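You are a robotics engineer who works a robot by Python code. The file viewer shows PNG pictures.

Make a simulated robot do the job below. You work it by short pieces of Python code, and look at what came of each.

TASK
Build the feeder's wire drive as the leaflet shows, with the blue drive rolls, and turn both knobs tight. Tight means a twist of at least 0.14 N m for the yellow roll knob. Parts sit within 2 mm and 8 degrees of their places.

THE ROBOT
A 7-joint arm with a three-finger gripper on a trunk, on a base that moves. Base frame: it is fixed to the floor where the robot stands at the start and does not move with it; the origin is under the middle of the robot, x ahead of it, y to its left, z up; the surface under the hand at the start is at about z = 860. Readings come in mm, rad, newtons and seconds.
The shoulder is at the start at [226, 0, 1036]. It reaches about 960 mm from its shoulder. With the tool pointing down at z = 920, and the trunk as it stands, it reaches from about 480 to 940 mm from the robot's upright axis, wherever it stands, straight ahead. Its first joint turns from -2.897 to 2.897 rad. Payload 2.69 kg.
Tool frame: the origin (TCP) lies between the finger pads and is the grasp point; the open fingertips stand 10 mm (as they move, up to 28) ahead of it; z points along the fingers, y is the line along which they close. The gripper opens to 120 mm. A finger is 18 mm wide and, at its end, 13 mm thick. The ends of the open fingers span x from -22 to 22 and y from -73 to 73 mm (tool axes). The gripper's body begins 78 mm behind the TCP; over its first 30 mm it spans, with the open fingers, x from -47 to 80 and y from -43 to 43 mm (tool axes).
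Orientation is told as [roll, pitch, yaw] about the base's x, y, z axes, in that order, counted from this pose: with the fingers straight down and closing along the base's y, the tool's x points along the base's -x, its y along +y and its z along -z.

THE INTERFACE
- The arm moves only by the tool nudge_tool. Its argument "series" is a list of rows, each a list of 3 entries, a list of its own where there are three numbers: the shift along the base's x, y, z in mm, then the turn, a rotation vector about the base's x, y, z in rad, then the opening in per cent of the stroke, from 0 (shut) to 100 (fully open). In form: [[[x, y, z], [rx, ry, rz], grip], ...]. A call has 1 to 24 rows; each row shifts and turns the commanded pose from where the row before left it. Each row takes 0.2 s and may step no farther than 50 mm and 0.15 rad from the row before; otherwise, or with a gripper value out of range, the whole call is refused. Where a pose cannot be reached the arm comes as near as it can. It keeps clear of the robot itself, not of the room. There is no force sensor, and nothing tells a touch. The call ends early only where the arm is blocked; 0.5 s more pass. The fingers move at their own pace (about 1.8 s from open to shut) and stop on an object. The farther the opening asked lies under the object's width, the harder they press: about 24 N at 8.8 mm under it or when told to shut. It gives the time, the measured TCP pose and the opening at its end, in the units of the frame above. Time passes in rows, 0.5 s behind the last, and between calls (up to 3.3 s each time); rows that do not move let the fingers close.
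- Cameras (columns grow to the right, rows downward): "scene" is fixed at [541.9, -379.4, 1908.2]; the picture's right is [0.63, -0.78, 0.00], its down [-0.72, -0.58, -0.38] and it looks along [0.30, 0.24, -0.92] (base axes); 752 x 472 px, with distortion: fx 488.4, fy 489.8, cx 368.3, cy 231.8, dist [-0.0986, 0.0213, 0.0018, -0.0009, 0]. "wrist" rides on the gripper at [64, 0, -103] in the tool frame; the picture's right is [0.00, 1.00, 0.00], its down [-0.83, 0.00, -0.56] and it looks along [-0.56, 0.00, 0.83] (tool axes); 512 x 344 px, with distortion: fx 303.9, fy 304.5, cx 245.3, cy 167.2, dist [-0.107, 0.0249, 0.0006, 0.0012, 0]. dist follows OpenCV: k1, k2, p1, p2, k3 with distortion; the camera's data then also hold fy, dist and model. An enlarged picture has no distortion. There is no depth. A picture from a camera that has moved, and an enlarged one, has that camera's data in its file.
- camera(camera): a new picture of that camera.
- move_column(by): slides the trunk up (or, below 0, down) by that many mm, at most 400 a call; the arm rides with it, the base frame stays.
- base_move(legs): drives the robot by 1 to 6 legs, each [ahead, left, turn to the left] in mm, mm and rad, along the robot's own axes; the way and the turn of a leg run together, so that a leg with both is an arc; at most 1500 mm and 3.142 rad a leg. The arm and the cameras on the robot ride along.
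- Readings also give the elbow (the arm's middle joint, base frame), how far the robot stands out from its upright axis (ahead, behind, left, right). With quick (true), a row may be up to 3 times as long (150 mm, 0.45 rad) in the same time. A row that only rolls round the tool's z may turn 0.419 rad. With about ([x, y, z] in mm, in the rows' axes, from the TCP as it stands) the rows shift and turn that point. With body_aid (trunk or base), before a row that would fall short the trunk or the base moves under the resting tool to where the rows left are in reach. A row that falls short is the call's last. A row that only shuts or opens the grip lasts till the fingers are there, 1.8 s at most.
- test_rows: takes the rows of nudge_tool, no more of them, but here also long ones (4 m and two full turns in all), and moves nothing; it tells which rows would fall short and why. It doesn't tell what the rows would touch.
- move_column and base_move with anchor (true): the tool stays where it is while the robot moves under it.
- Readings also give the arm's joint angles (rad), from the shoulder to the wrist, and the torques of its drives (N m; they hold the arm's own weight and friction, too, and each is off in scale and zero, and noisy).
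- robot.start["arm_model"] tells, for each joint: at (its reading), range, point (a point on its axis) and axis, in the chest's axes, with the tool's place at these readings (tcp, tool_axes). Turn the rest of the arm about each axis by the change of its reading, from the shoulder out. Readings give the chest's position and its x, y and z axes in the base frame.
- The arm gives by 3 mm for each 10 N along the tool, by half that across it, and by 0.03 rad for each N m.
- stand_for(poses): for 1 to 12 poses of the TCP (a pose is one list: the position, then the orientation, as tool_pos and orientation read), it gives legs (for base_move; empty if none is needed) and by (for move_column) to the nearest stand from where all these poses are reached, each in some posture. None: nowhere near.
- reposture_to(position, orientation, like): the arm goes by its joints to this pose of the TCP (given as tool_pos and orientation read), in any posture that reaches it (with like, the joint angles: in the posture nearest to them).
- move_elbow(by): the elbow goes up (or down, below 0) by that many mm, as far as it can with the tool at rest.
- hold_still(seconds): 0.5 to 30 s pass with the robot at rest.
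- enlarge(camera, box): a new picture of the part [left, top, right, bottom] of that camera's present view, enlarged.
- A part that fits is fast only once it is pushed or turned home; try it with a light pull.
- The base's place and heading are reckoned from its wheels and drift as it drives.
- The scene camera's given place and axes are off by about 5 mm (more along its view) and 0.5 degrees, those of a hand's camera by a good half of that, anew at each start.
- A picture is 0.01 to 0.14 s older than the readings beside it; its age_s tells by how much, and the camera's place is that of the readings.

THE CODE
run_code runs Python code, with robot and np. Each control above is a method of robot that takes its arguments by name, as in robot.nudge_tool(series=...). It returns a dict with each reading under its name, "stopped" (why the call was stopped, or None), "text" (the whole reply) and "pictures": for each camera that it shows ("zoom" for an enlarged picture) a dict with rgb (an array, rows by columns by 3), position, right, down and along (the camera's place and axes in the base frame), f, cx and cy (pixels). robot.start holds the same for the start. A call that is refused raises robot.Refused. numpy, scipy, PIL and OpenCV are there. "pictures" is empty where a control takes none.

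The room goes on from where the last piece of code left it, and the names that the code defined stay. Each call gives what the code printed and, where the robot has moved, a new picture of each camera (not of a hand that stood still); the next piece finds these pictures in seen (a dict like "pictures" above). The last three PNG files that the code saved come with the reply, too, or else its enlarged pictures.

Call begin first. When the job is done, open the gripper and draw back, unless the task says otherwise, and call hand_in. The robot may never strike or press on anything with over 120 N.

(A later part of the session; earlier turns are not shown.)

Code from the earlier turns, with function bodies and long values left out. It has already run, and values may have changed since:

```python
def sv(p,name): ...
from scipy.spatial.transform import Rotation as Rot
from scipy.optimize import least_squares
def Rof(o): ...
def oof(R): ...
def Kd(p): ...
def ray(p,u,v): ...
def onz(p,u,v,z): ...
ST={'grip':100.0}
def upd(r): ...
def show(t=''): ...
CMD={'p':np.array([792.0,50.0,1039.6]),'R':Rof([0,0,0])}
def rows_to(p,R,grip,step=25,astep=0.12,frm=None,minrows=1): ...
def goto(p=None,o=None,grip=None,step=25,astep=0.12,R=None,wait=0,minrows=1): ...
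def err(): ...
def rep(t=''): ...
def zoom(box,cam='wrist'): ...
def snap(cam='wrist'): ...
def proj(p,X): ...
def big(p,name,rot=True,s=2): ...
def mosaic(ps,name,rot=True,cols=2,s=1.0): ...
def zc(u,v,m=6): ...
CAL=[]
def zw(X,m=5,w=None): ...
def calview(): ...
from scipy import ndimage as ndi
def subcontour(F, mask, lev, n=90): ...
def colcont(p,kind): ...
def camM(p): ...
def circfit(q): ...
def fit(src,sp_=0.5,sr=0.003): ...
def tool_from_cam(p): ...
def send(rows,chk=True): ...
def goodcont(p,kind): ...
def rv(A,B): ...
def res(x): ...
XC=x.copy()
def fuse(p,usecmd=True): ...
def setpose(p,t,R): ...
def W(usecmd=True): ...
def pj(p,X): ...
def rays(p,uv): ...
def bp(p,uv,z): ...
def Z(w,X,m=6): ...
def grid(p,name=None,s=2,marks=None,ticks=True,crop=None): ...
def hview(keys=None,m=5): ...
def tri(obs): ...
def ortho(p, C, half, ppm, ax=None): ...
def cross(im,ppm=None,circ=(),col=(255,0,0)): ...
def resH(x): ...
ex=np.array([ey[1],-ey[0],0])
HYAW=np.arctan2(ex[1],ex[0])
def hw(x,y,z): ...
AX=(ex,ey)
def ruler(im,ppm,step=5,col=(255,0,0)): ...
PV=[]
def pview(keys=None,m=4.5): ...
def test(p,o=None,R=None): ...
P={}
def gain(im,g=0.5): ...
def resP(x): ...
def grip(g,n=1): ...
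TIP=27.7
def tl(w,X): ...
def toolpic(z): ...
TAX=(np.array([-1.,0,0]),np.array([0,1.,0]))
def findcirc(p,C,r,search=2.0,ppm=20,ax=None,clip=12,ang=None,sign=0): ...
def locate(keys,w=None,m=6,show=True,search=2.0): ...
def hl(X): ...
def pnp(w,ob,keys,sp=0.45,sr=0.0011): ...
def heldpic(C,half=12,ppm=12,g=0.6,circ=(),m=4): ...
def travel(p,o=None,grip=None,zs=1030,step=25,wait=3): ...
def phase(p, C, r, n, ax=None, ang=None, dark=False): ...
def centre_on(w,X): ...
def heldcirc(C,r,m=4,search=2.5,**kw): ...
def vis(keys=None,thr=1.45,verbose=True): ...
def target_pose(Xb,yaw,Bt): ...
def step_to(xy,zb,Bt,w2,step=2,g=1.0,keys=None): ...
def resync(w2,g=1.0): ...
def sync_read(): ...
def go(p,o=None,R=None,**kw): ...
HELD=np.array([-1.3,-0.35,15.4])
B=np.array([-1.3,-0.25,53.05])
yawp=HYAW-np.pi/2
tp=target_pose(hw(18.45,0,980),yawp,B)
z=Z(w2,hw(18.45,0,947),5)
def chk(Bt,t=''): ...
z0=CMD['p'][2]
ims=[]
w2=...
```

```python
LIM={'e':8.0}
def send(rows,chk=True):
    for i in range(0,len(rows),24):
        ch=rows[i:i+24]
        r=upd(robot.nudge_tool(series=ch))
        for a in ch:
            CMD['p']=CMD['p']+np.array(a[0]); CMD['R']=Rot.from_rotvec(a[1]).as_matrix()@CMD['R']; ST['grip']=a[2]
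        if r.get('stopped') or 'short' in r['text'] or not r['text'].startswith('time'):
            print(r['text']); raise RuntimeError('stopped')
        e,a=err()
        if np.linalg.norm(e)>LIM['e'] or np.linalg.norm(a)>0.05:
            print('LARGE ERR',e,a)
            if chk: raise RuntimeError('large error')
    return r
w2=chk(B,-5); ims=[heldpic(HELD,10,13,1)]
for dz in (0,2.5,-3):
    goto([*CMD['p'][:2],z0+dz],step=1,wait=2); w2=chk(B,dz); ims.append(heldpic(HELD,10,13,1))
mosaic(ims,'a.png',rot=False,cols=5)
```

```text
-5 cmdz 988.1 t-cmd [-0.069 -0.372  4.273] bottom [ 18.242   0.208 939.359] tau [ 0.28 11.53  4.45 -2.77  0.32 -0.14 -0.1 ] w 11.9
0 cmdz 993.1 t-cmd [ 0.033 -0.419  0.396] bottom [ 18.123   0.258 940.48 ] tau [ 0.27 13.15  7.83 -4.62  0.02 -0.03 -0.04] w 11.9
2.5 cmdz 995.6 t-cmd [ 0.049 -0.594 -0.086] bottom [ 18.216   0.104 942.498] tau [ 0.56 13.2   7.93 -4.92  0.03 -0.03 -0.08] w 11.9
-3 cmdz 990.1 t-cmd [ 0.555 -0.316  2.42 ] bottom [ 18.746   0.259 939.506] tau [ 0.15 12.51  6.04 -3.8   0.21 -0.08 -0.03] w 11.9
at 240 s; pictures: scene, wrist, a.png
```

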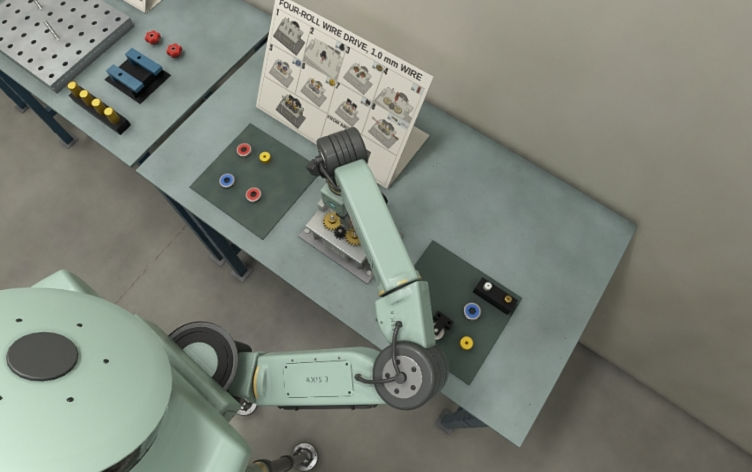

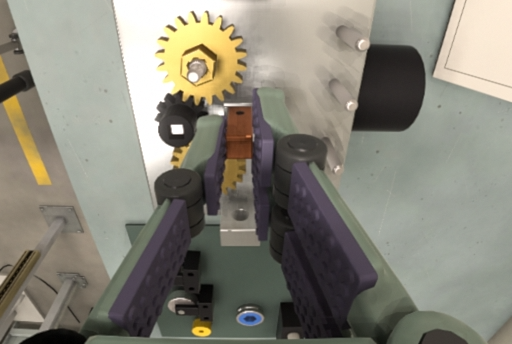

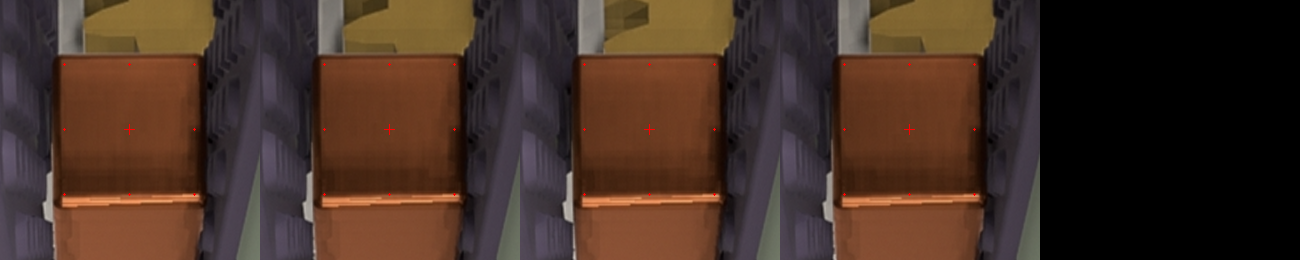

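```python
goto([*CMD['p'][:2],z0-0.5],step=2,wait=1); print(grip(17,2))
goto(CMD['p']+[0,0,30],step=6,wait=1)
goto(CMD['p']+[0,0,20],grip=100); grip(100)
BV=[]
def bview():
    w2=vis(); d={'w':w2}
    for k,X in dict(cu=hw(18.5,0,958),Lo=hw(18.5,75,953),Li=hw(18.5,60,953),Ri=hw(18.5,-60,953),Ro=hw(18.5,-75,953)).items():
        u,v=pj(w2,X)[0]
        if 0<u<512 and 0<v<344: d[k]=Z(w2,X,3.5)
    BV.append(d); return d
go(hw(18,60,1020),[0,0,yawp],wait=3); d=bview()
go(hw(18,0,1030),[0,0,-0.3]); 
go(hw(18,-95,1020),[0.2,0,0.5],wait=3); print(ST['q']); d2=bview()
up=np.array([0,0,1.])
ims=[ruler(ortho(d['cu'],hw(18.5,6,958),20,8,(up,ex)),8),ruler(ortho(d2['cu'],hw(18.5,-6,958),20,8,(up,-ex)),8),ruler(ortho(d['Lo'],hw(18.5,75,953),20,8,(up,ex)),8),ruler(ortho(d2['Ro'],hw(18.5,-75,953),20,8,(up,-ex)),8),
ruler(ortho(d['Ri'],hw(18.5,-60,953),20,8,(up,ex)),8),ruler(ortho(d2['Li'],hw(18.5,60,953),20,8,(up,-ex)),8),ruler(ortho(d['Lo'],hw(18.5,67.5,965),20,8,AX),8),ruler(ortho(d2['Ro'],hw(18.5,-67.5,965),20,8,AX),8)]
mosaic(ims,'a.png',rot=False,cols=4)
```

```text
20.5
vis sL:2.3 p1:1.9 p2:1.8 p3:1.9 p4:2.4 res 0.1 t-cmd [0.156 0.646 0.572] o [ 0.004 -0.001 -1.511]
[ 1.194  1.752 -1.141  1.864 -1.054  1.859 -2.812]
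vis sR:3.2 p1:2.0 p2:2.1 p3:2.2 p4:2.5 res 0.08 t-cmd [-0.069 -0.075  0.05 ] o [0.202 0.    0.495]
at 250 s; pictures: scene, wrist, a.png
```

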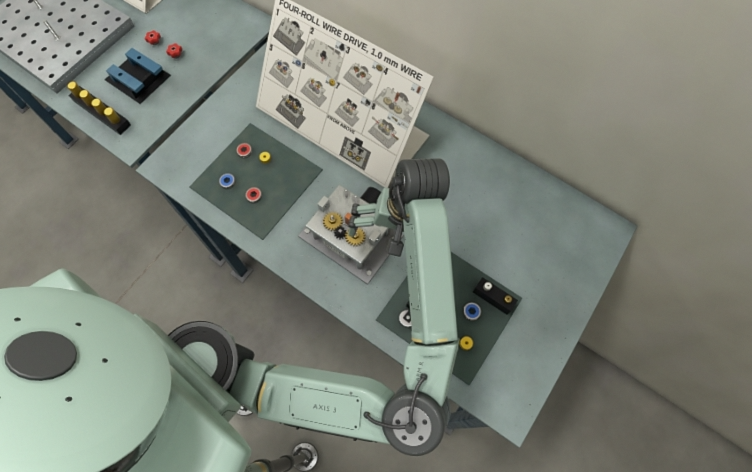

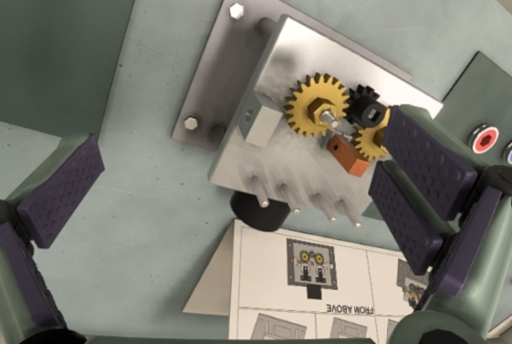

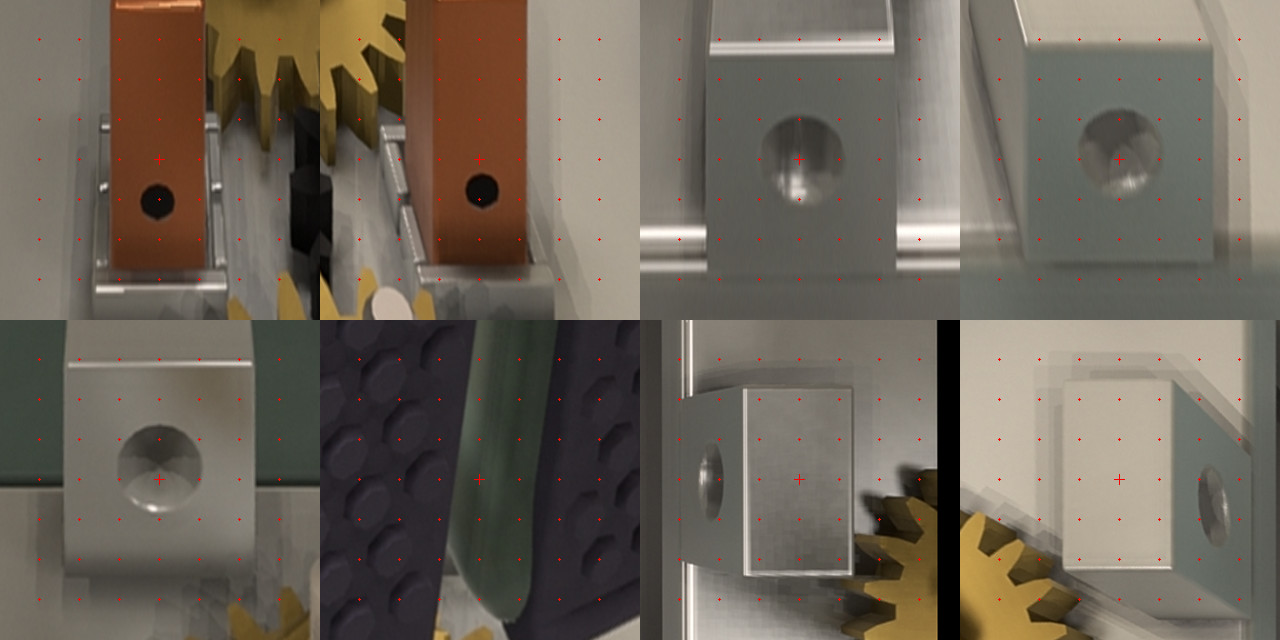

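```python
def edgepts(p,C,r,F,ax=None,dr=2.5,n=120,mincon=30):
    a_,b_=(np.array([1.,0,0]),np.array([0,1.,0])) if ax is None else ax
    out=[]; rr=np.arange(r-dr,r+dr,0.04)
    for a in np.linspace(0,2*np.pi,n,endpoint=False):
        uv=pj(p,np.array(C,float)+rr[:,None]*(np.cos(a)*a_+np.sin(a)*b_))
        if uv.min()<2 or uv[:,0].max()>F.shape[1]-3 or uv[:,1].max()>F.shape[0]-3: continue
        f=ndi.map_coordinates(F,[uv[:,1],uv[:,0]],order=1); g=ndi.gaussian_filter1d(f,2,order=1)
        i=g.argmin()
        if i<14 or i>len(f)-15: continue
        hi,lo=f[i-14:i-9].mean(),f[i+10:i+15].mean()
        if hi-lo<mincon: continue
        l=(hi+lo)/2; j=np.where((f[:-1]>=l)&(f[1:]<l))[0]; j=j[np.argmin(abs(j-i))]; t=(f[j]-l)/(f[j]-f[j+1])
        out.append(uv[j]*(1-t)+uv[j+1]*t)
    return np.array(out)
def fit3(p,uv,C,r):
    f=lambda X: np.linalg.norm(bp(p,uv,X[2])[:,:2]-X[:2],axis=1)-r
    s=least_squares(f,np.array(C,float),loss='cauchy',f_scale=0.04); return s.x,int((abs(s.fun)<0.08).sum())
def blue(p,C,ax=None):
    I=np.asarray(p['rgb']).astype(float); F=ndi.gaussian_filter(I[...,2]-I[...,0],0.7)
    X=np.array(C,float)
    for dr in (3,1.5):
        X,n=fit3(p,edgepts(p,X,15.44,F,ax,dr),X,15.436)
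    return X,n,phase(p,X,8.5,6,ax)
resync(d2['w'])
go([860,-250,1030],[0,0,0],grip=42)
travel([879.6,-402.4,925],[0,0,-0.2],grip=42); rep(); print(ST['q'])
w=W(False); z=Z(w,P['blueR'],3); X,n,ph=blue(z,P['blueR']); print(X,n,ph,tl(w,X))
mosaic([z['rgb'],ruler(cross(ortho(z,X,21,8),8,[15.44,19]),8)],'a.png',rot=False)
```

```text
cmd [ 879.6 -402.4  925. ] [ 0.   0.  -0.2] err [-2.2  0.2  0.7] [-0.002  0.004 -0.003] w 50.3 tau [ 0.37 17.26  8.71 -2.01  0.15 -0.02 -0.08] elb [526.6, -458.0, 1093.9]
[ 1.454  1.717 -1.386  1.686 -1.401  1.74  -2.681]
[ 878.535 -401.99   875.824] 120 (np.float64(-0.3630054966631963), np.float64(21.03011479524041)) [-0.671 -0.122 49.232]
at 256 s; pictures: scene, wrist, a.png
```

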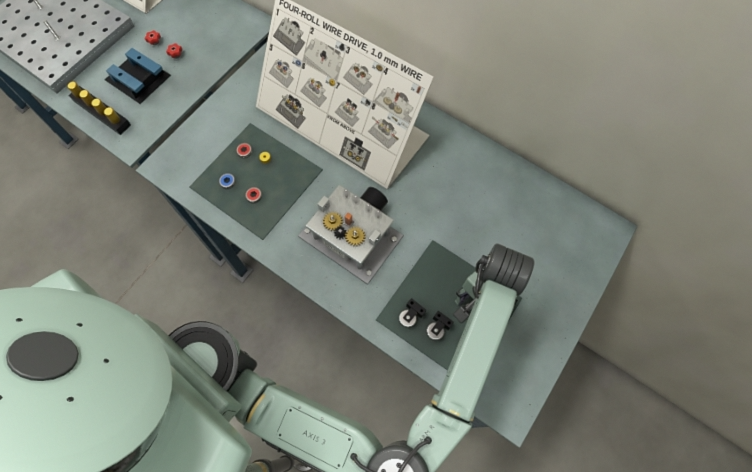

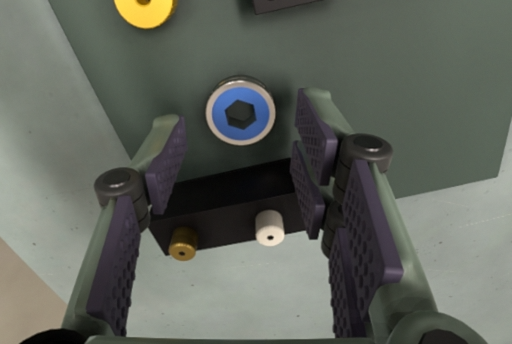

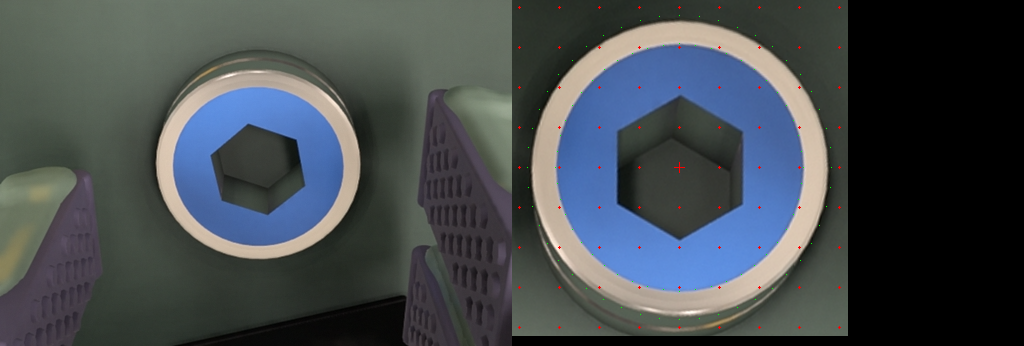

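```python
def pick_roll(X,w,psi):
    t=tl(w,X); d=centre_on(w,X); dz=18.0-t[2]
    go(CMD['p']+d+[0,0,0],[0,0,psi],grip=39)
    go(CMD['p']+[0,0,dz+12],step=6,wait=2)
    w=W(False); z=Z(w,X,2.6); X,n,ph=blue(z,X); t=tl(w,X); print(t,n,ph)
    go(CMD['p']+centre_on(w,X)*0.8+[0,0,18.0-t[2]],step=4,wait=2); rep()
    w=W(False); z=Z(w,X,2.6); X,n,ph=blue(z,X); t=tl(w,X); print(t,n,ph)
    print(grip(0,4))
    goto(CMD['p']+[0,0,4],step=1,wait=1); rep()
    goto(CMD['p']+[0,0,20],step=4,wait=1); rep()
    w_=setpose(snap(),np.zeros(3),np.eye(3)); zp=Z(w_,t,2.6)
    Xh,n,ph=blue(zp,t,TAX); print('held',Xh,n,ph)
    mosaic([zp['rgb'],ruler(cross(ortho(zp,Xh,21,8,TAX),8,[15.44]),8)],'a.png',rot=False)
    return Xh,ph[0]
HELD,PH=pick_roll(X,w,np.radians(-17.4))
```

```text
[ 0.516 -0.156 30.164] 120 (np.float64(-0.5116511370300102), np.float64(19.43802130108746))
 cmd [ 879.802 -402.649  893.604] [ 0.     0.    -0.304] err [-0.702 -0.451  0.296] [-0.002  0.005 -0.   ] w 46.3 tau [ 0.6  17.8   8.98 -1.82  0.2   0.07 -0.01] elb [526.9, -460.3, 1079.2]
[ 0.594 -0.413 17.928] 120 (np.float64(-0.4265719311068701), np.float64(19.75728637554961))
36.4
 cmd [ 879.802 -402.649  897.604] [ 0.     0.    -0.304] err [-0.802  1.249  0.196] [-0.002  0.005 -0.   ] w 36.4 tau [-0.03 18.24  9.35 -2.    0.14  0.03 -0.08] elb [526.1, -461.1, 1084.1]
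 cmd [ 879.802 -402.649  917.604] [ 0.     0.    -0.304] err [-1.202  0.549  0.696] [-0.004  0.002 -0.001] w 36.4 tau [ 0.06 18.07  9.37 -1.88  0.17  0.07 -0.09] elb [525.3, -461.1, 1091.3]
held [ 0.102 -0.068 18.074] 120 (np.float64(17.00152571184637), np.float64(17.16913652912594))
at 263 s; pictures: scene, wrist, a.png
```

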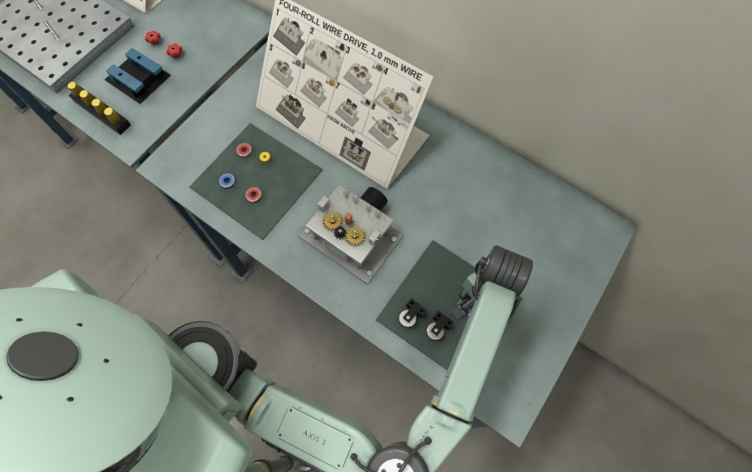

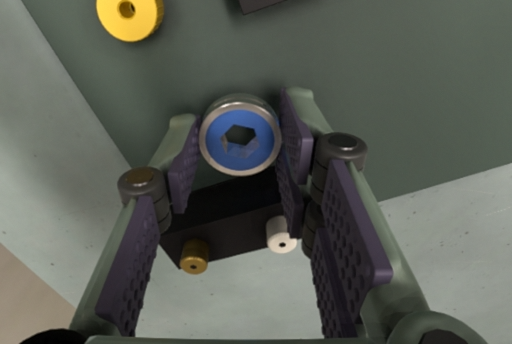

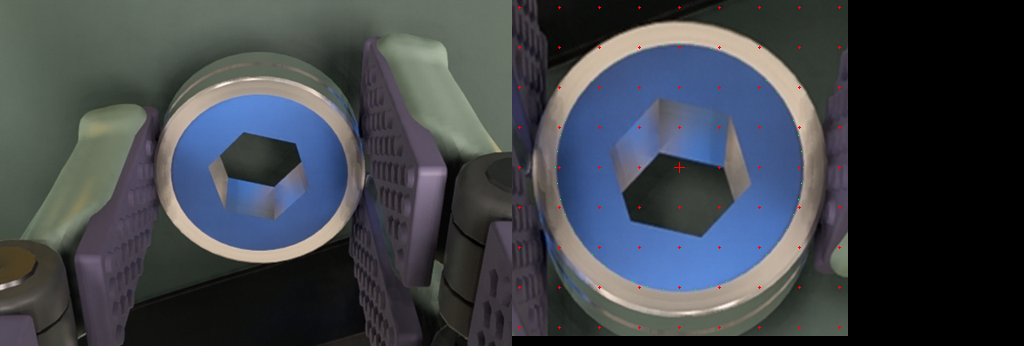

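```python
B=HELD+[0,0,12]
yawp=HYAW+np.radians(-81.04-PH)
goto(CMD['p']+[0,0,40],step=10)
go([860,-300,1035],[0,0,-0.3],step=20)
tp=target_pose(hw(0,-30,985),yawp,B)
travel(tp,[0,0,yawp],zs=1035,step=20); rep(); print(ST['q'])
w2=vis(); print('bottom',hl(w2['t']+w2['R']@B)); resync(w2); go(CMD['p'],[0,0,yawp])
ims=[]
for zb in (976,968,961):
    w2=step_to((0,-30),zb,B,w2,step=3); ims.append(heldpic(HELD,12,12,1))
    if w2['t'][2]-CMD['p'][2]>1.8: print('resist'); break
mosaic(ims,'a.png',rot=False,cols=6)
```

```text
cmd [ 832.385 -113.425 1015.074] [ 0.     0.    -1.649] err [-0.985 -0.175  0.126] [ 0.     0.002 -0.   ] w 36.4 tau [ 0.69 12.1   7.37 -5.35  0.07  0.02 -0.1 ] elb [615.9, -394.6, 1191.4]
[ 1.155  1.979 -1.199  2.042 -1.035  1.689 -0.497]
vis p3:2.5 p4:2.4 res 0.04 t-cmd [-0.322  0.057  1.069] o [-0.002 -0.    -1.649]
bottom [ -0.372 -29.923 986.069]
vis sR:1.6 p3:2.5 p4:2.3 res 0.06 t-cmd [-0.423 -0.261 -0.089] o [-0.004 -0.    -1.647]
   bottom [ -0.498 -30.227 975.912] tau [ 0.54 12.63  7.68 -4.9 ] w 36.4
vis sR:3.5 p2:2.3 p3:2.6 p4:2.3 res 0.09 t-cmd [0.015 0.23  0.042] o [-0.002 -0.    -1.648]
   bottom [  0.507 -29.548 968.131] tau [ 0.9  12.14  7.5  -4.59] w 36.4
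vis sR:3.4 p2:2.3 p3:2.5 p4:2.3 res 0.08 t-cmd [-0.193 -0.086  0.086] o [-0.004  0.001 -1.648]
   bottom [ -0.257 -30.269 961.044] tau [ 0.37 12.31  7.95 -4.9 ] w 36.4
at 273 s; pictures: scene, wrist, a.png
```

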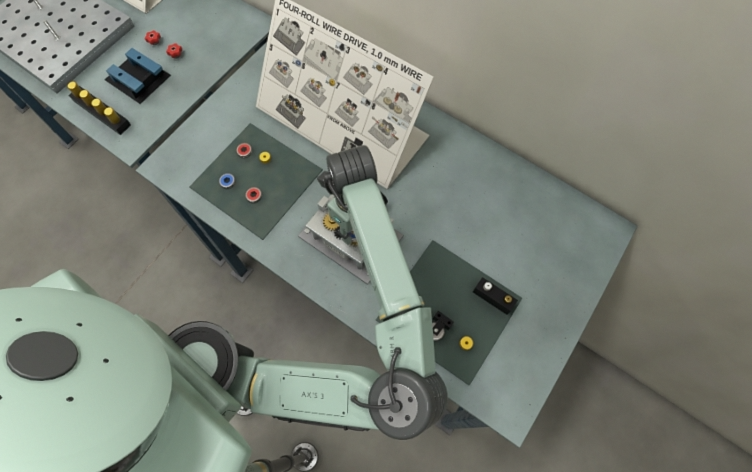

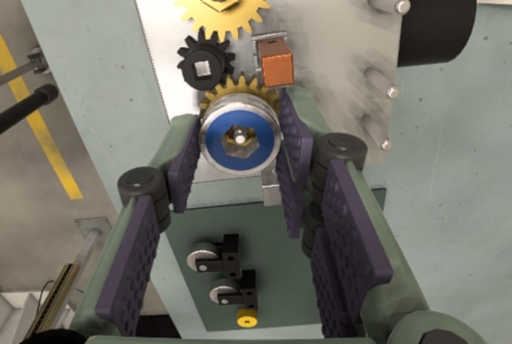

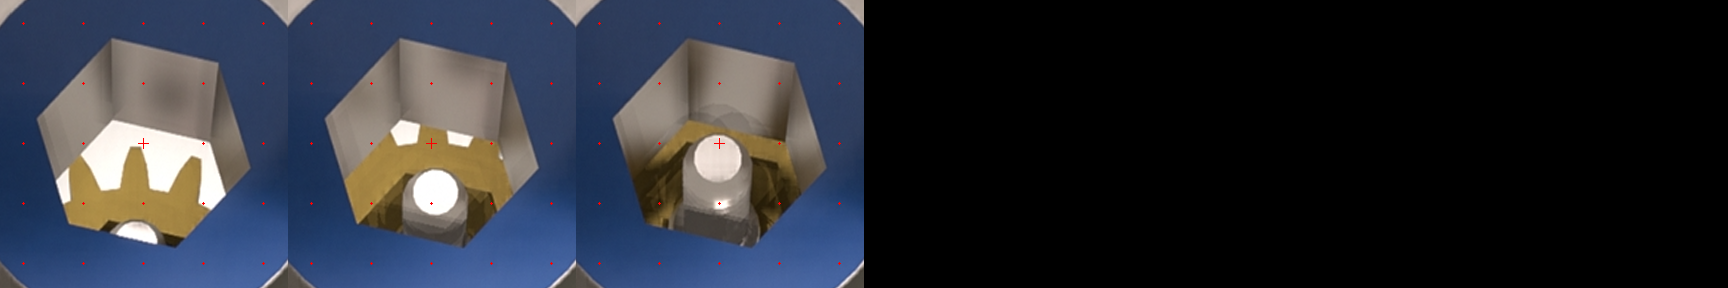

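```python
ims=[]; ok=True
for zb,g in ((959.3,0.6),(956.5,0.4),(952,0.3),(948,0.3)):
    w2=step_to((0,-30),zb,B,w2,step=1,g=g); ims.append(heldpic(HELD,12,10,1))
    if w2['t'][2]-CMD['p'][2]>1.5: print('resist'); ok=False; break
if ok:
    goto(CMD['p']+[0,0,-3],step=1,wait=2); w2=chk(B); ims.append(heldpic(HELD,12,10,1))
mosaic(ims,'a.png',rot=False,cols=len(ims))
```

```text
vis sR:3.1 p3:2.4 p4:2.3 res 0.07 t-cmd [-0.312 -0.352 -0.502] o [-0.003 -0.001 -1.647]
   bottom [ -0.238 -30.409 958.712] tau [ 0.4  12.32  7.68 -4.9 ] w 36.4
vis sR:2.9 p2:2.3 p3:2.5 p4:2.2 res 0.08 t-cmd [ 0.018 -0.074  0.074] o [-0.004 -0.    -1.648]
   bottom [  0.198 -29.973 957.076] tau [ 0.58 12.    7.36 -4.53] w 36.4
vis sR:2.4 p2:2.4 p3:2.6 p4:2.2 res 0.1 t-cmd [ 0.325 -0.045  0.483] o [-0.004 -0.001 -1.648]
   bottom [  0.438 -29.987 952.409] tau [ 0.29 12.16  7.06 -4.51] w 36.4
vis sR:2.8 p2:2.3 p3:2.5 p4:2.2 res 0.08 t-cmd [0.706 0.024 0.408] o [-0.003 -0.001 -1.648]
   bottom [  0.705 -29.935 947.925] tau [ 0.3  12.41  7.64 -4.83] w 36.4
 cmdz 974.6 t-cmd [ 0.628 -0.006  3.336] bottom [  0.689 -29.917 947.853] tau [ 0.55 11.46  5.46 -3.31  0.12 -0.12 -0.02] w 36.4
at 280 s; pictures: scene, wrist, a.png
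```

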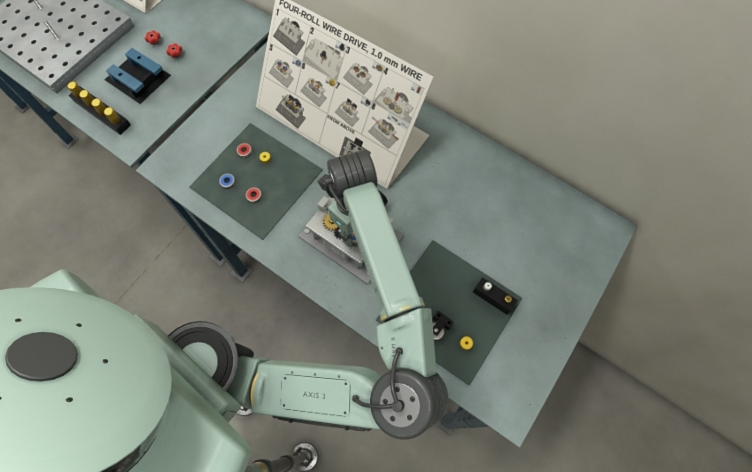

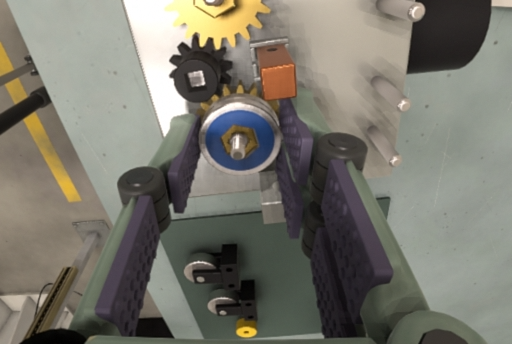

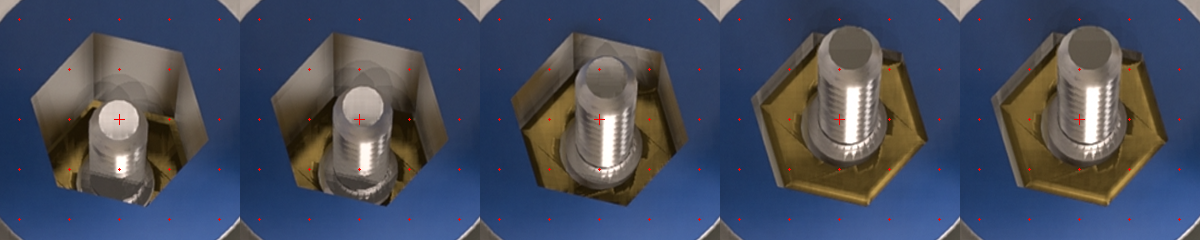

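```python
goto(CMD['p']+[-0.3,0,3],step=2,wait=1); print(grip(35,2))
goto(CMD['p']+[0,0,40],step=5,wait=1)
P['blueL']=XC[6:9].copy()
go([*CMD['p'][:2],1035],grip=42)
go([800,60,1035],[0,0,-0.3])
travel([*P['blueL'][:2],925],[0,0,0],grip=42); rep(); print(ST['q'])
w=W(False); z=Z(w,P['blueL'],3); X,n,ph=blue(z,P['blueL']); print(X,n,ph,tl(w,X))
mosaic([z['rgb'],ruler(cross(ortho(z,X,21,8),8,[15.44,19]),8)],'a.png',rot=False)
```

```text
41.6
 cmd [768.552 241.063 925.   ] [-0.  0.  0.] err [ 0.248 -0.863 -0.4  ] [ 0.002  0.001 -0.003] w 50.6 tau [ 0.49 15.69  8.77 -2.75  0.11 -0.03 -0.11] elb [800.9, -120.5, 1135.5]
[ 0.124  1.833 -1.445  1.855 -1.286  1.614 -1.386]
[769.291 240.674 875.702] 120 (np.float64(-5.8103002058120525), np.float64(18.42467449900189)) [ 0.151  0.321 49.317]
at 291 s; pictures: scene, wrist, a.png
```

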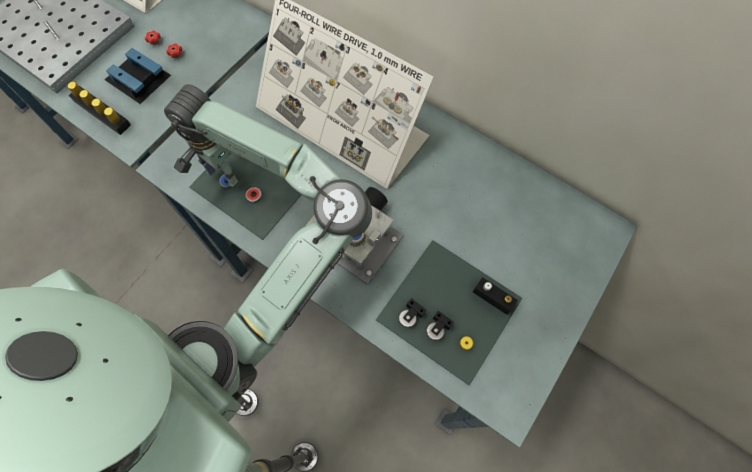

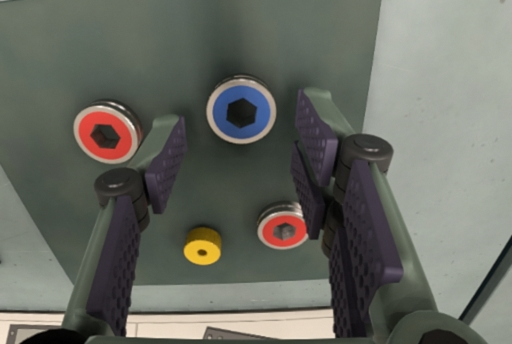

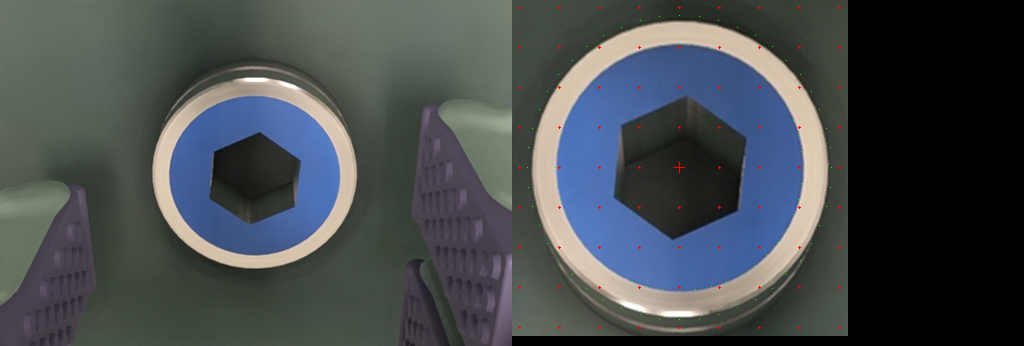

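```python
HELD,PH=pick_roll(X,w,np.radians(10.9))
B=HELD+[0,0,12]
yawp=HYAW+np.radians(-98.69-PH)
print(np.degrees(yawp-HYAW))
goto(CMD['p']+[0,0,40],step=10)
tp=target_pose(hw(0,30,990),yawp,B)
travel(tp,[0,0,yawp],zs=1035,step=20); rep(); print(ST['q'])
w2=vis(); print('bottom',hl(w2['t']+w2['R']@B)); resync(w2); go(CMD['p'],[0,0,yawp])
print('gear',phase(Z(w2,hw(0,30,948),3),hw(0,30,948),20.5,20,AX,ang=(110,36)))
ims=[]
for zb in (977,968,961):
    w2=step_to((0,30),zb,B,w2,step=3); ims.append(heldpic(HELD,12,12,1))
    if w2['t'][2]-CMD['p'][2]>1.8: print('resist'); break
mosaic(ims,'a.png',rot=False,cols=3)
```

```text
[-0.204  0.263 30.145] 120 (np.float64(-5.962208721114749), np.float64(17.584629497839888))
 cmd [768.523 241.621 893.538] [-0.    0.    0.19] err [-0.223  0.179  0.762] [ 0.002  0.    -0.003] w 46.8 tau [ 0.62 15.65  8.57 -2.41  0.16 -0.07 -0.08] elb [806.5, -118.2, 1114.8]
[-0.074  0.109 18.412] 120 (np.float64(-5.711534012938391), np.float64(16.67765617466551))
36.5
 cmd [768.523 241.621 897.538] [-0.    0.    0.19] err [-1.123 -0.321 -0.738] [ 0.002  0.    -0.003] w 36.5 tau [ 1.04 16.25  9.22 -2.65  0.15  0.02 -0.11] elb [806.2, -118.4, 1115.2]
 cmd [768.523 241.621 917.538] [-0.    0.    0.19] err [-0.423 -0.921  0.562] [ 0.002  0.    -0.005] w 36.5 tau [ 0.36 15.87  8.83 -2.98  0.18  0.08 -0.06] elb [805.2, -119.3, 1126.7]
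held [-0.13  -0.021 18.474] 120 (np.float64(-16.392166343053628), np.float64(14.367572538315018))
-82.29783365694637
 cmd [ 828.586  -53.303 1020.474] [ 0.     0.    -1.374] err [ 1.714 -0.097  0.226] [-0.004 -0.001  0.002] w 36.5 tau [ 0.8  12.4   7.51 -5.29  0.13  0.07 -0.09] elb [657.6, -365.1, 1195.5]
[ 0.993  1.988 -1.197  2.03  -1.031  1.693 -0.62 ]
vis sR:2.0 p1:2.5 res 0.03 t-cmd [1.276 0.329 0.608] o [-0.    -0.005 -1.371]
bottom [  1.309  30.105 990.609]
gear (np.float64(8.408713564748341), np.float64(24.336774538231918))
vis sL:1.6 sR:2.0 p1:2.5 res 0.05 t-cmd [-1.082  0.019  0.552] o [-0.004  0.001 -1.376]
   bottom [ -1.205  30.241 977.551] tau [ 0.39 12.13  7.39 -5.24] w 36.5
vis sL:1.8 sR:1.8 p1:2.6 p2:2.0 res 0.14 t-cmd [-0.898  0.536  0.483] o [-0.002  0.    -1.376]
   bottom [  0.254  30.493 967.931] tau [ 0.88 12.25  7.87 -4.64] w 36.5
vis sL:2.1 sR:1.9 p1:2.6 p2:2.3 res 0.07 t-cmd [-0.808  0.257  0.068] o [-0.003  0.    -1.377]
   bottom [  0.045  29.711 960.585] tau [ 0.24 12.43  7.67 -4.44] w 36.5
at 310 s; pictures: scene, wrist, a.png
```

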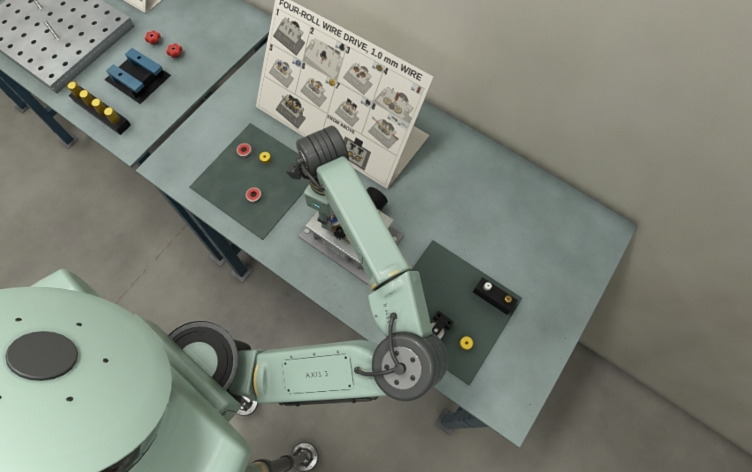

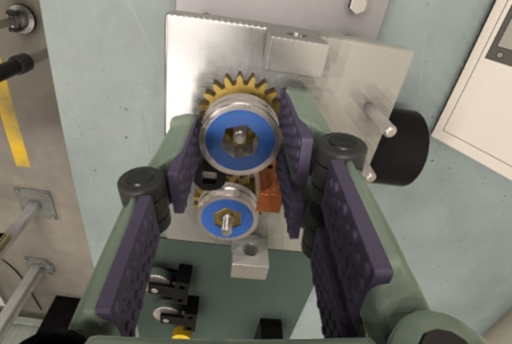

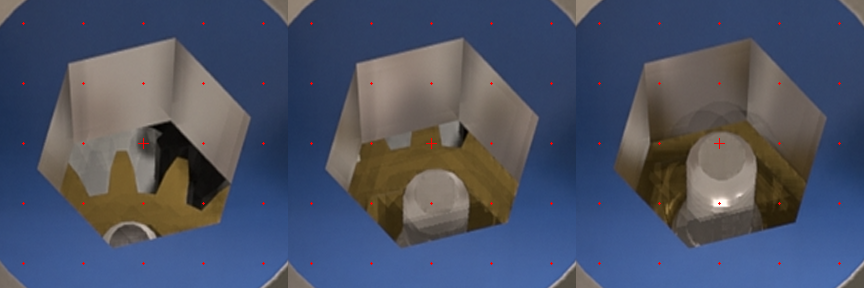

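```python
go(CMD['p'],[0,0,yawp-0.004])
ims=[]; ok=True
for zb,g in ((959.3,0.6),(956.5,0.4),(952,0.3),(948,0.3)):
    w2=step_to((0,30),zb,B,w2,step=1,g=g); ims.append(heldpic(HELD,12,10,1))
    if w2['t'][2]-CMD['p'][2]>1.7: print('resist'); ok=False; break
if ok:
    goto(CMD['p']+[0,0,-3],step=1,wait=2); w2=chk(B); ims.append(heldpic(HELD,12,10,1))
    goto(CMD['p']+[0,0,3],step=2,wait=1); print(grip(35,2))
    goto(CMD['p']+[0,0,40],step=5,wait=1)
    w2=vis(); resync(w2)
mosaic(ims,'a.png',rot=False,cols=len(ims))
```

```text
vis sL:2.0 sR:1.9 p1:2.6 p2:2.3 res 0.04 t-cmd [-0.671  0.188  0.179] o [-0.004  0.    -1.377]
   bottom [  0.13   29.803 959.411] tau [ 0.66 12.62  7.59 -4.76] w 36.5
vis sL:1.8 sR:1.9 p1:2.6 p2:2.3 res 0.08 t-cmd [-0.629  0.202  0.535] o [-0.004 -0.001 -1.377]
   bottom [  0.12   29.87  956.856] tau [ 0.31 12.45  7.59 -4.89] w 36.5
vis sL:2.1 sR:1.9 p1:2.6 p2:2.0 res 0.11 t-cmd [-0.328  0.315  0.29 ] o [-0.003 -0.    -1.377]
   bottom [  0.43   30.024 951.755] tau [ 0.28 12.04  7.47 -4.61] w 36.5
vis sL:2.5 sR:1.8 p1:2.6 p2:2.0 res 0.09 t-cmd [-0.813 -0.204  0.347] o [-0.003 -0.    -1.377]
   bottom [ -0.216  29.519 948.057] tau [ 0.47 12.59  7.58 -5.04] w 36.5
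 cmdz 975.2 t-cmd [-0.849 -0.223  3.088] bottom [ -0.135  29.483 947.798] tau [ 0.46 11.25  5.62 -3.15  0.12 -0.18  0.  ] w 36.5
41.4
vis sL:2.3 sR:2.0 p1:2.6 res 0.06 t-cmd [-0.471 -0.044  0.199] o [-0.002  0.001 -1.376]
at 319 s; pictures: scene, wrist, a.png
```

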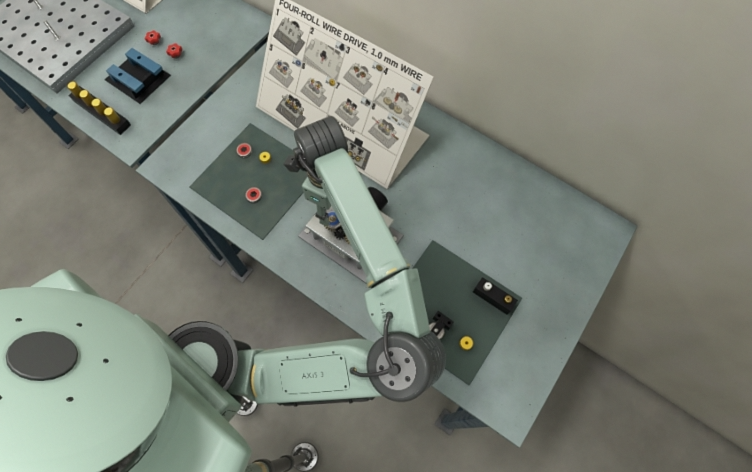

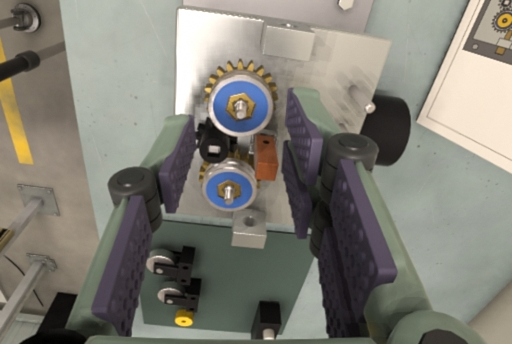

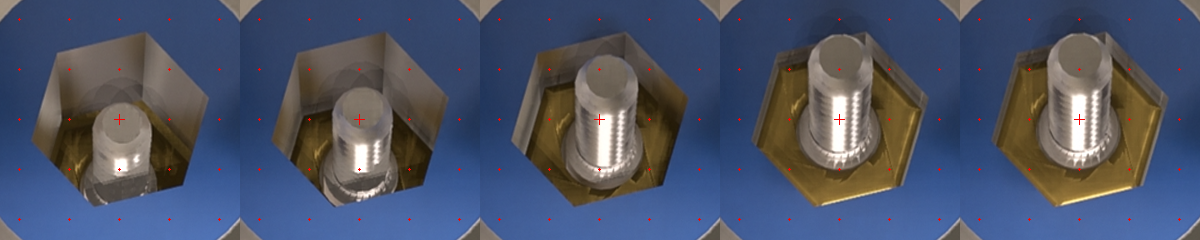

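```python
def clearance(stud_y,psi,wd,rk=13):
    # plan distance between finger boxes and the centre guide
    c,s=np.cos(psi),np.sin(psi); a=np.array([c,s]); b=np.array([-s,c])
    g=np.linspace(-6,6,25); G=np.r_[np.c_[18.45+g,6+0*g],np.c_[18.45+g,-6+0*g],np.c_[12.45+0*g,g],np.c_[24.45+0*g,g]]-[0,stud_y]
    u,v=G@a,G@b; out=[]
    for hx,y0,y1 in ((22.5,wd/2,wd/2+13.5),(9.5,-wd/2-13.5,-wd/2)):
        out.append(np.hypot(np.maximum(abs(u)-hx,0),np.maximum(np.maximum(y0-v,v-y1),0)).min())
    return min(out)
for sy,rng in ((30,range(15,-111,-10)),(-30,range(-75,-200,-10))):
    print(sy,[(p,round(clearance(sy,np.radians(p),25.4),1),round(clearance(sy,np.radians(p),31),1)) for p in rng])
go([*CMD['p'][:2],1035],grip=30)
w=CAL[12]['w']; w=setpose(dict(w),*fuse(w,False)); P['knobL']=bp(w,(246,217),881)[0]; print(P['knobL'])
go([830,100,1035],[0,0,-0.3])
travel([*P['knobL'][:2],930],[0,0,0],grip=30); rep(); print(ST['q'])
w=W(False); z=Z(w,P['knobL'],3.5); X,sc=findcirc(z,P['knobL'],12.4,4); print(X,sc,tl(w,X))
mosaic([z['rgb'],ruler(cross(ortho(z,X,16,11),11,[3,4,12.4,13]),11)],'a.png',rot=False)
```

```text
30 [(15, np.float64(0.2), np.float64(0.0)), (5, np.float64(0.7), np.float64(0.5)), (-5, np.float64(5.0), np.float64(5.0)), (-15, np.float64(8.7), np.float64(8.7)), (-25, np.float64(11.9), np.float64(11.9)), (-35, np.float64(14.5), np.float64(14.8)), (-45, np.float64(16.9), np.float64(17.8)), (-55, np.float64(12.9), np.float64(14.5)), (-65, np.float64(9.0), np.float64(10.2)), (-75, np.float64(5.6), np.float64(6.3)), (-85, np.float64(2.7), np.float64(2.9)), (-95, np.float64(0.0), np.float64(0.0)), (-105, np.float64(0.0), np.float64(0.0))]
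-30 [(-75, np.float64(0.0), np.float64(0.0)), (-85, np.float64(0.0), np.float64(0.0)), (-95, np.float64(2.7), np.float64(2.9)), (-105, np.float64(5.6), np.float64(6.3)), (-115, np.float64(9.0), np.float64(10.2)), (-125, np.float64(12.9), np.float64(14.5)), (-135, np.float64(16.9), np.float64(17.8)), (-145, np.float64(14.5), np.float64(14.8)), (-155, np.float64(11.9), np.float64(11.9)), (-165, np.float64(8.7), np.float64(8.7)), (-175, np.float64(5.0), np.float64(5.0)), (-185, np.float64(0.7), np.float64(0.5)), (-195, np.float64(0.2), np.float64(0.0))]
[871.433 212.161 881.   ]
 cmd [871.433 212.161 930.   ] [-0.  0. -0.] err [-0.633  1.639  0.8  ] [-0.003  0.001 -0.004] w 35.5 tau [ 0.39 17.95  8.55 -2.35  0.14 -0.01 -0.04] elb [803.8, -138.3, 1118.3]
[ 0.18   1.791 -1.449  1.632 -1.34   1.681 -1.658]
[873.683 213.411 881.   ] 1.3459610155614659 [-3.166  0.325 49.26 ]
at 326 s; pictures: scene, wrist, a.png
```

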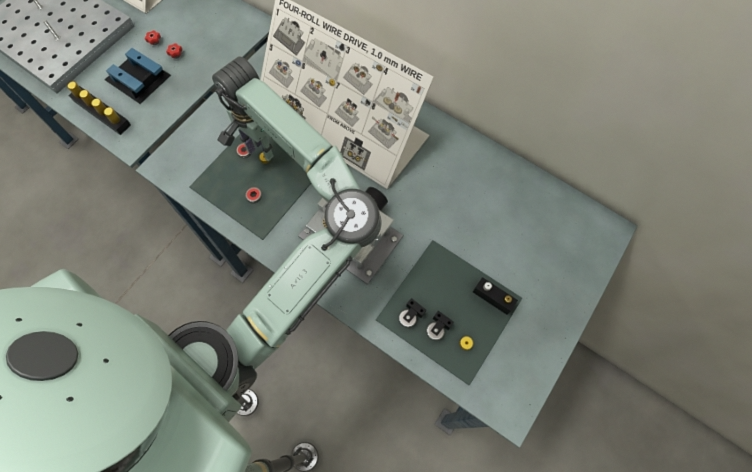

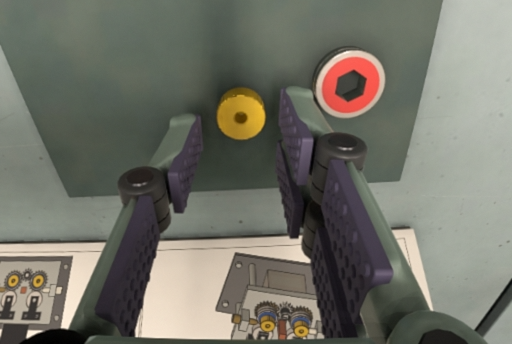

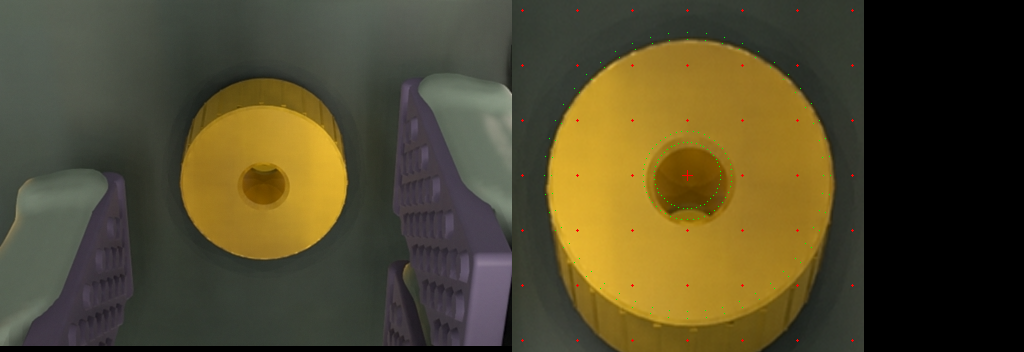

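```python
def knob(p,C,ax=None,r=None):
    I=np.asarray(p['rgb']).astype(float); F=ndi.gaussian_filter(I[...,0]+I[...,1]-I[...,2],0.7)
    X=np.array(C,float)
    for dr in (3,1.5):
        uv=edgepts(p,X,12.9,F,ax,dr,mincon=20)
        if r is None:
            q=bp(p,uv,X[2]); s=least_squares(lambda a: np.hypot(q[:,0]-a[0],q[:,1]-a[1])-a[2],[X[0],X[1],12.9],loss='cauchy',f_scale=0.04)
            X[:2]=s.x[:2]; rr=s.x[2]; n=int((abs(s.fun)<0.08).sum())
        else: X,n=fit3(p,uv,X,r); rr=r
    return X,rr,n
print(knob(z,X))
for d in PV: print(knob(d['knobR'],P['knobR']))
def pick_knob(X,w,psi,depth=8.0):
    zt=TIP-depth
    t=tl(w,X); go(CMD['p']+centre_on(w,X),[0,0,psi],grip=30)
    go(CMD['p']+[0,0,zt-t[2]+12],step=6,wait=2)
    w=W(False); z=Z(w,X,3.2); X,r,n=knob(z,X); t=tl(w,X); print(t,r,n)
    go(CMD['p']+centre_on(w,X)*0.8+[0,0,-12],step=4,wait=2); rep()
    w=W(); z=Z(w,X,3.2); X,r,n=knob(z,X); t=tl(w,X); print(t,r,n)
    print(grip(0,4))
    goto(CMD['p']+[0,0,4],step=1,wait=1); rep()
    goto(CMD['p']+[0,0,20],step=4,wait=1); rep()
    w_=setpose(snap(),np.zeros(3),np.eye(3)); zp=Z(w_,t,3.2)
    Xh,r,n=knob(zp,t,TAX); print('held',Xh,r,n)
    mosaic([zp['rgb'],ruler(cross(ortho(zp,Xh,16,11,TAX),11,[4,r]),11)],'a.png',rot=False)
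    return Xh
X,_,_=knob(z,X); HELD=pick_knob(X,w,0.0)
```

```text
(array([873.045, 213.167, 881.   ]), np.float64(12.982736536249975), 108)
(array([ 814.27 , -432.167,  881.066]), np.float64(12.970113811476809), 113)
(array([ 814.445, -431.962,  881.066]), np.float64(12.97138012361859), 117)
(array([ 814.458, -432.133,  881.066]), np.float64(12.983741253760774), 113)
(array([ 814.389, -432.319,  881.066]), np.float64(12.978180947697899), 110)
[ 0.189  0.173 32.028] 12.996454189746395 107
 cmd [873.813 212.365 900.439] [-0.  0. -0.] err [-0.213  0.235 -0.239] [-0.003  0.001 -0.004] w 35.5 tau [ 0.64 17.29  9.05 -2.15  0.17  0.   -0.08] elb [808.5, -142.3, 1104.1]
[ 0.525  0.239 19.363] 12.9411428773123 96
25.1
 cmd [873.813 212.365 904.439] [-0.  0. -0.] err [-0.713 -0.265 -0.239] [-0.003  0.001 -0.004] w 25.1 tau [ 0.27 18.17  9.06 -2.84  0.23  0.07 -0.08] elb [805.7, -143.3, 1103.2]
 cmd [873.813 212.365 924.439] [-0.  0. -0.] err [-0.013  0.235  0.261] [-0.003  0.001 -0.004] w 25.1 tau [ 0.03 17.74  8.75 -2.53  0.2   0.04 -0.11] elb [804.8, -138.5, 1116.8]
held [ 0.48  -0.043 19.363] 12.947896621871683 74
at 333 s; pictures: scene, wrist, a.png
```

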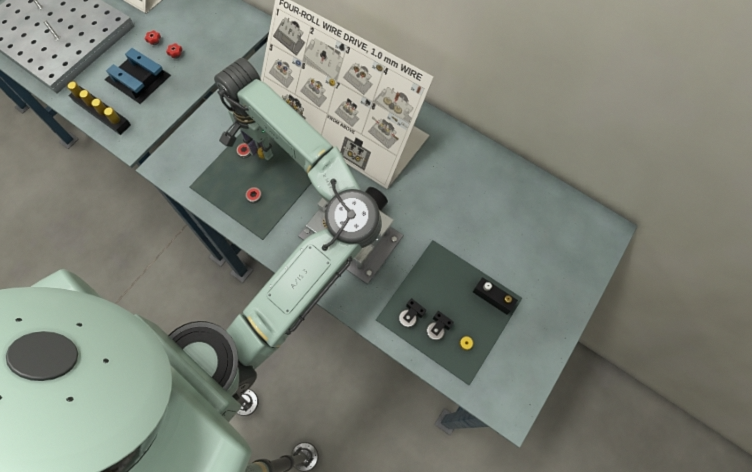

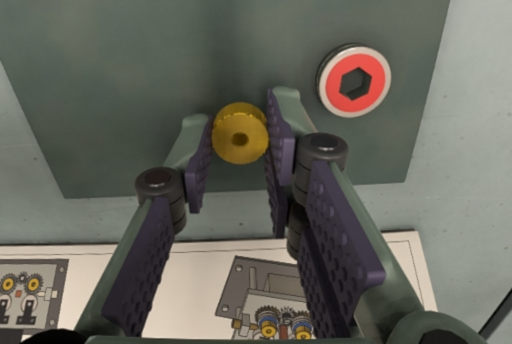

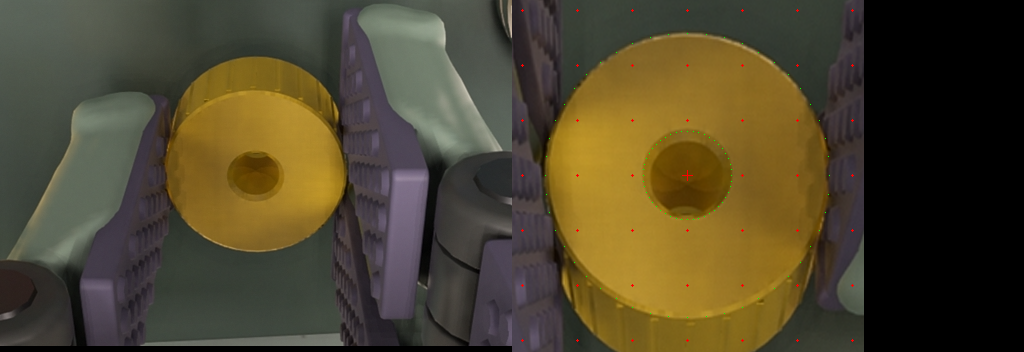

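```python
HELD=np.array([0.4,-0.05,19.6]); B=HELD+[0,0,17]
yawp=HYAW+np.radians(-3)
goto(CMD['p']+[0,0,40],step=10)
tp=target_pose(hw(0,30,985),yawp,B)
travel(tp,[0,0,yawp],zs=1035,step=20); rep(); print(ST['q'],ST['r']["joints allow a turn about the tool's z of"])
w2=vis(); print('bottom',hl(w2['t']+w2['R']@B)); resync(w2); go(CMD['p'],[0,0,yawp])
ims=[]
for zb,g in ((976,1),(973,0.8),(971,0.6),(969,0.3),(967,0.3)):
    w2=step_to((0,30),zb,B,w2,step=1.5,g=g); ims.append(heldpic(HELD,10,12,1,[4]))
    if w2['t'][2]-CMD['p'][2]>1.5: print('resist'); break
mosaic(ims,'a.png',rot=False,cols=len(ims))
```

```text
cmd [ 828.99   -53.381 1021.6  ] [-0.    0.    0.01] err [-0.49   0.281  0.5  ] [-0.002  0.003 -0.006] w 25.1 tau [ 0.35 12.87  7.14 -4.6   0.15 -0.04 -0.09] elb [677.1, -364.5, 1162.0]
[ 0.944  1.885 -1.138  2.026 -1.086  1.798 -1.939] [5.061, -1.047]
vis sR:3.0 p1:2.3 p2:2.1 res 0.07 t-cmd [-0.352  0.371  0.155] o [-0.002  0.003  0.004]
bottom [ -0.449  30.335 985.157]
vis sR:2.8 p1:2.2 p2:2.3 res 0.05 t-cmd [ 0.3   -0.242 -0.335] o [-0.     0.003  0.013]
   bottom [  0.281  29.784 975.665] tau [ 0.6  13.57  7.36 -4.46] w 25.1
vis sR:3.0 p1:2.2 p2:2.2 res 0.04 t-cmd [ 0.486 -0.356 -0.139] o [-0.001  0.003  0.013]
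   bottom [  0.235  29.826 973.196] tau [ 0.91 12.98  7.44 -4.42] w 25.1
vis sR:2.9 p1:2.2 p2:2.2 res 0.05 t-cmd [ 0.528 -0.358  0.003] o [-0.001  0.003  0.013]
   bottom [  0.134  29.91  971.143] tau [ 0.55 12.89  7.38 -4.35] w 25.1
vis sR:2.9 p1:2.3 p2:2.2 res 0.05 t-cmd [ 0.545 -0.441 -0.407] o [-0.001  0.003  0.013]
   bottom [  0.116  29.849 968.59 ] tau [ 0.5  12.74  7.33 -4.25] w 25.1
vis sR:2.9 p1:2.3 p2:2.1 res 0.03 t-cmd [ 0.592 -0.487  0.123] o [-0.001  0.004  0.013]
   bottom [  0.103  29.863 967.53 ] tau [ 0.35 12.82  7.9  -4.24] w 25.1
at 345 s; pictures: scene, wrist, a.png
```

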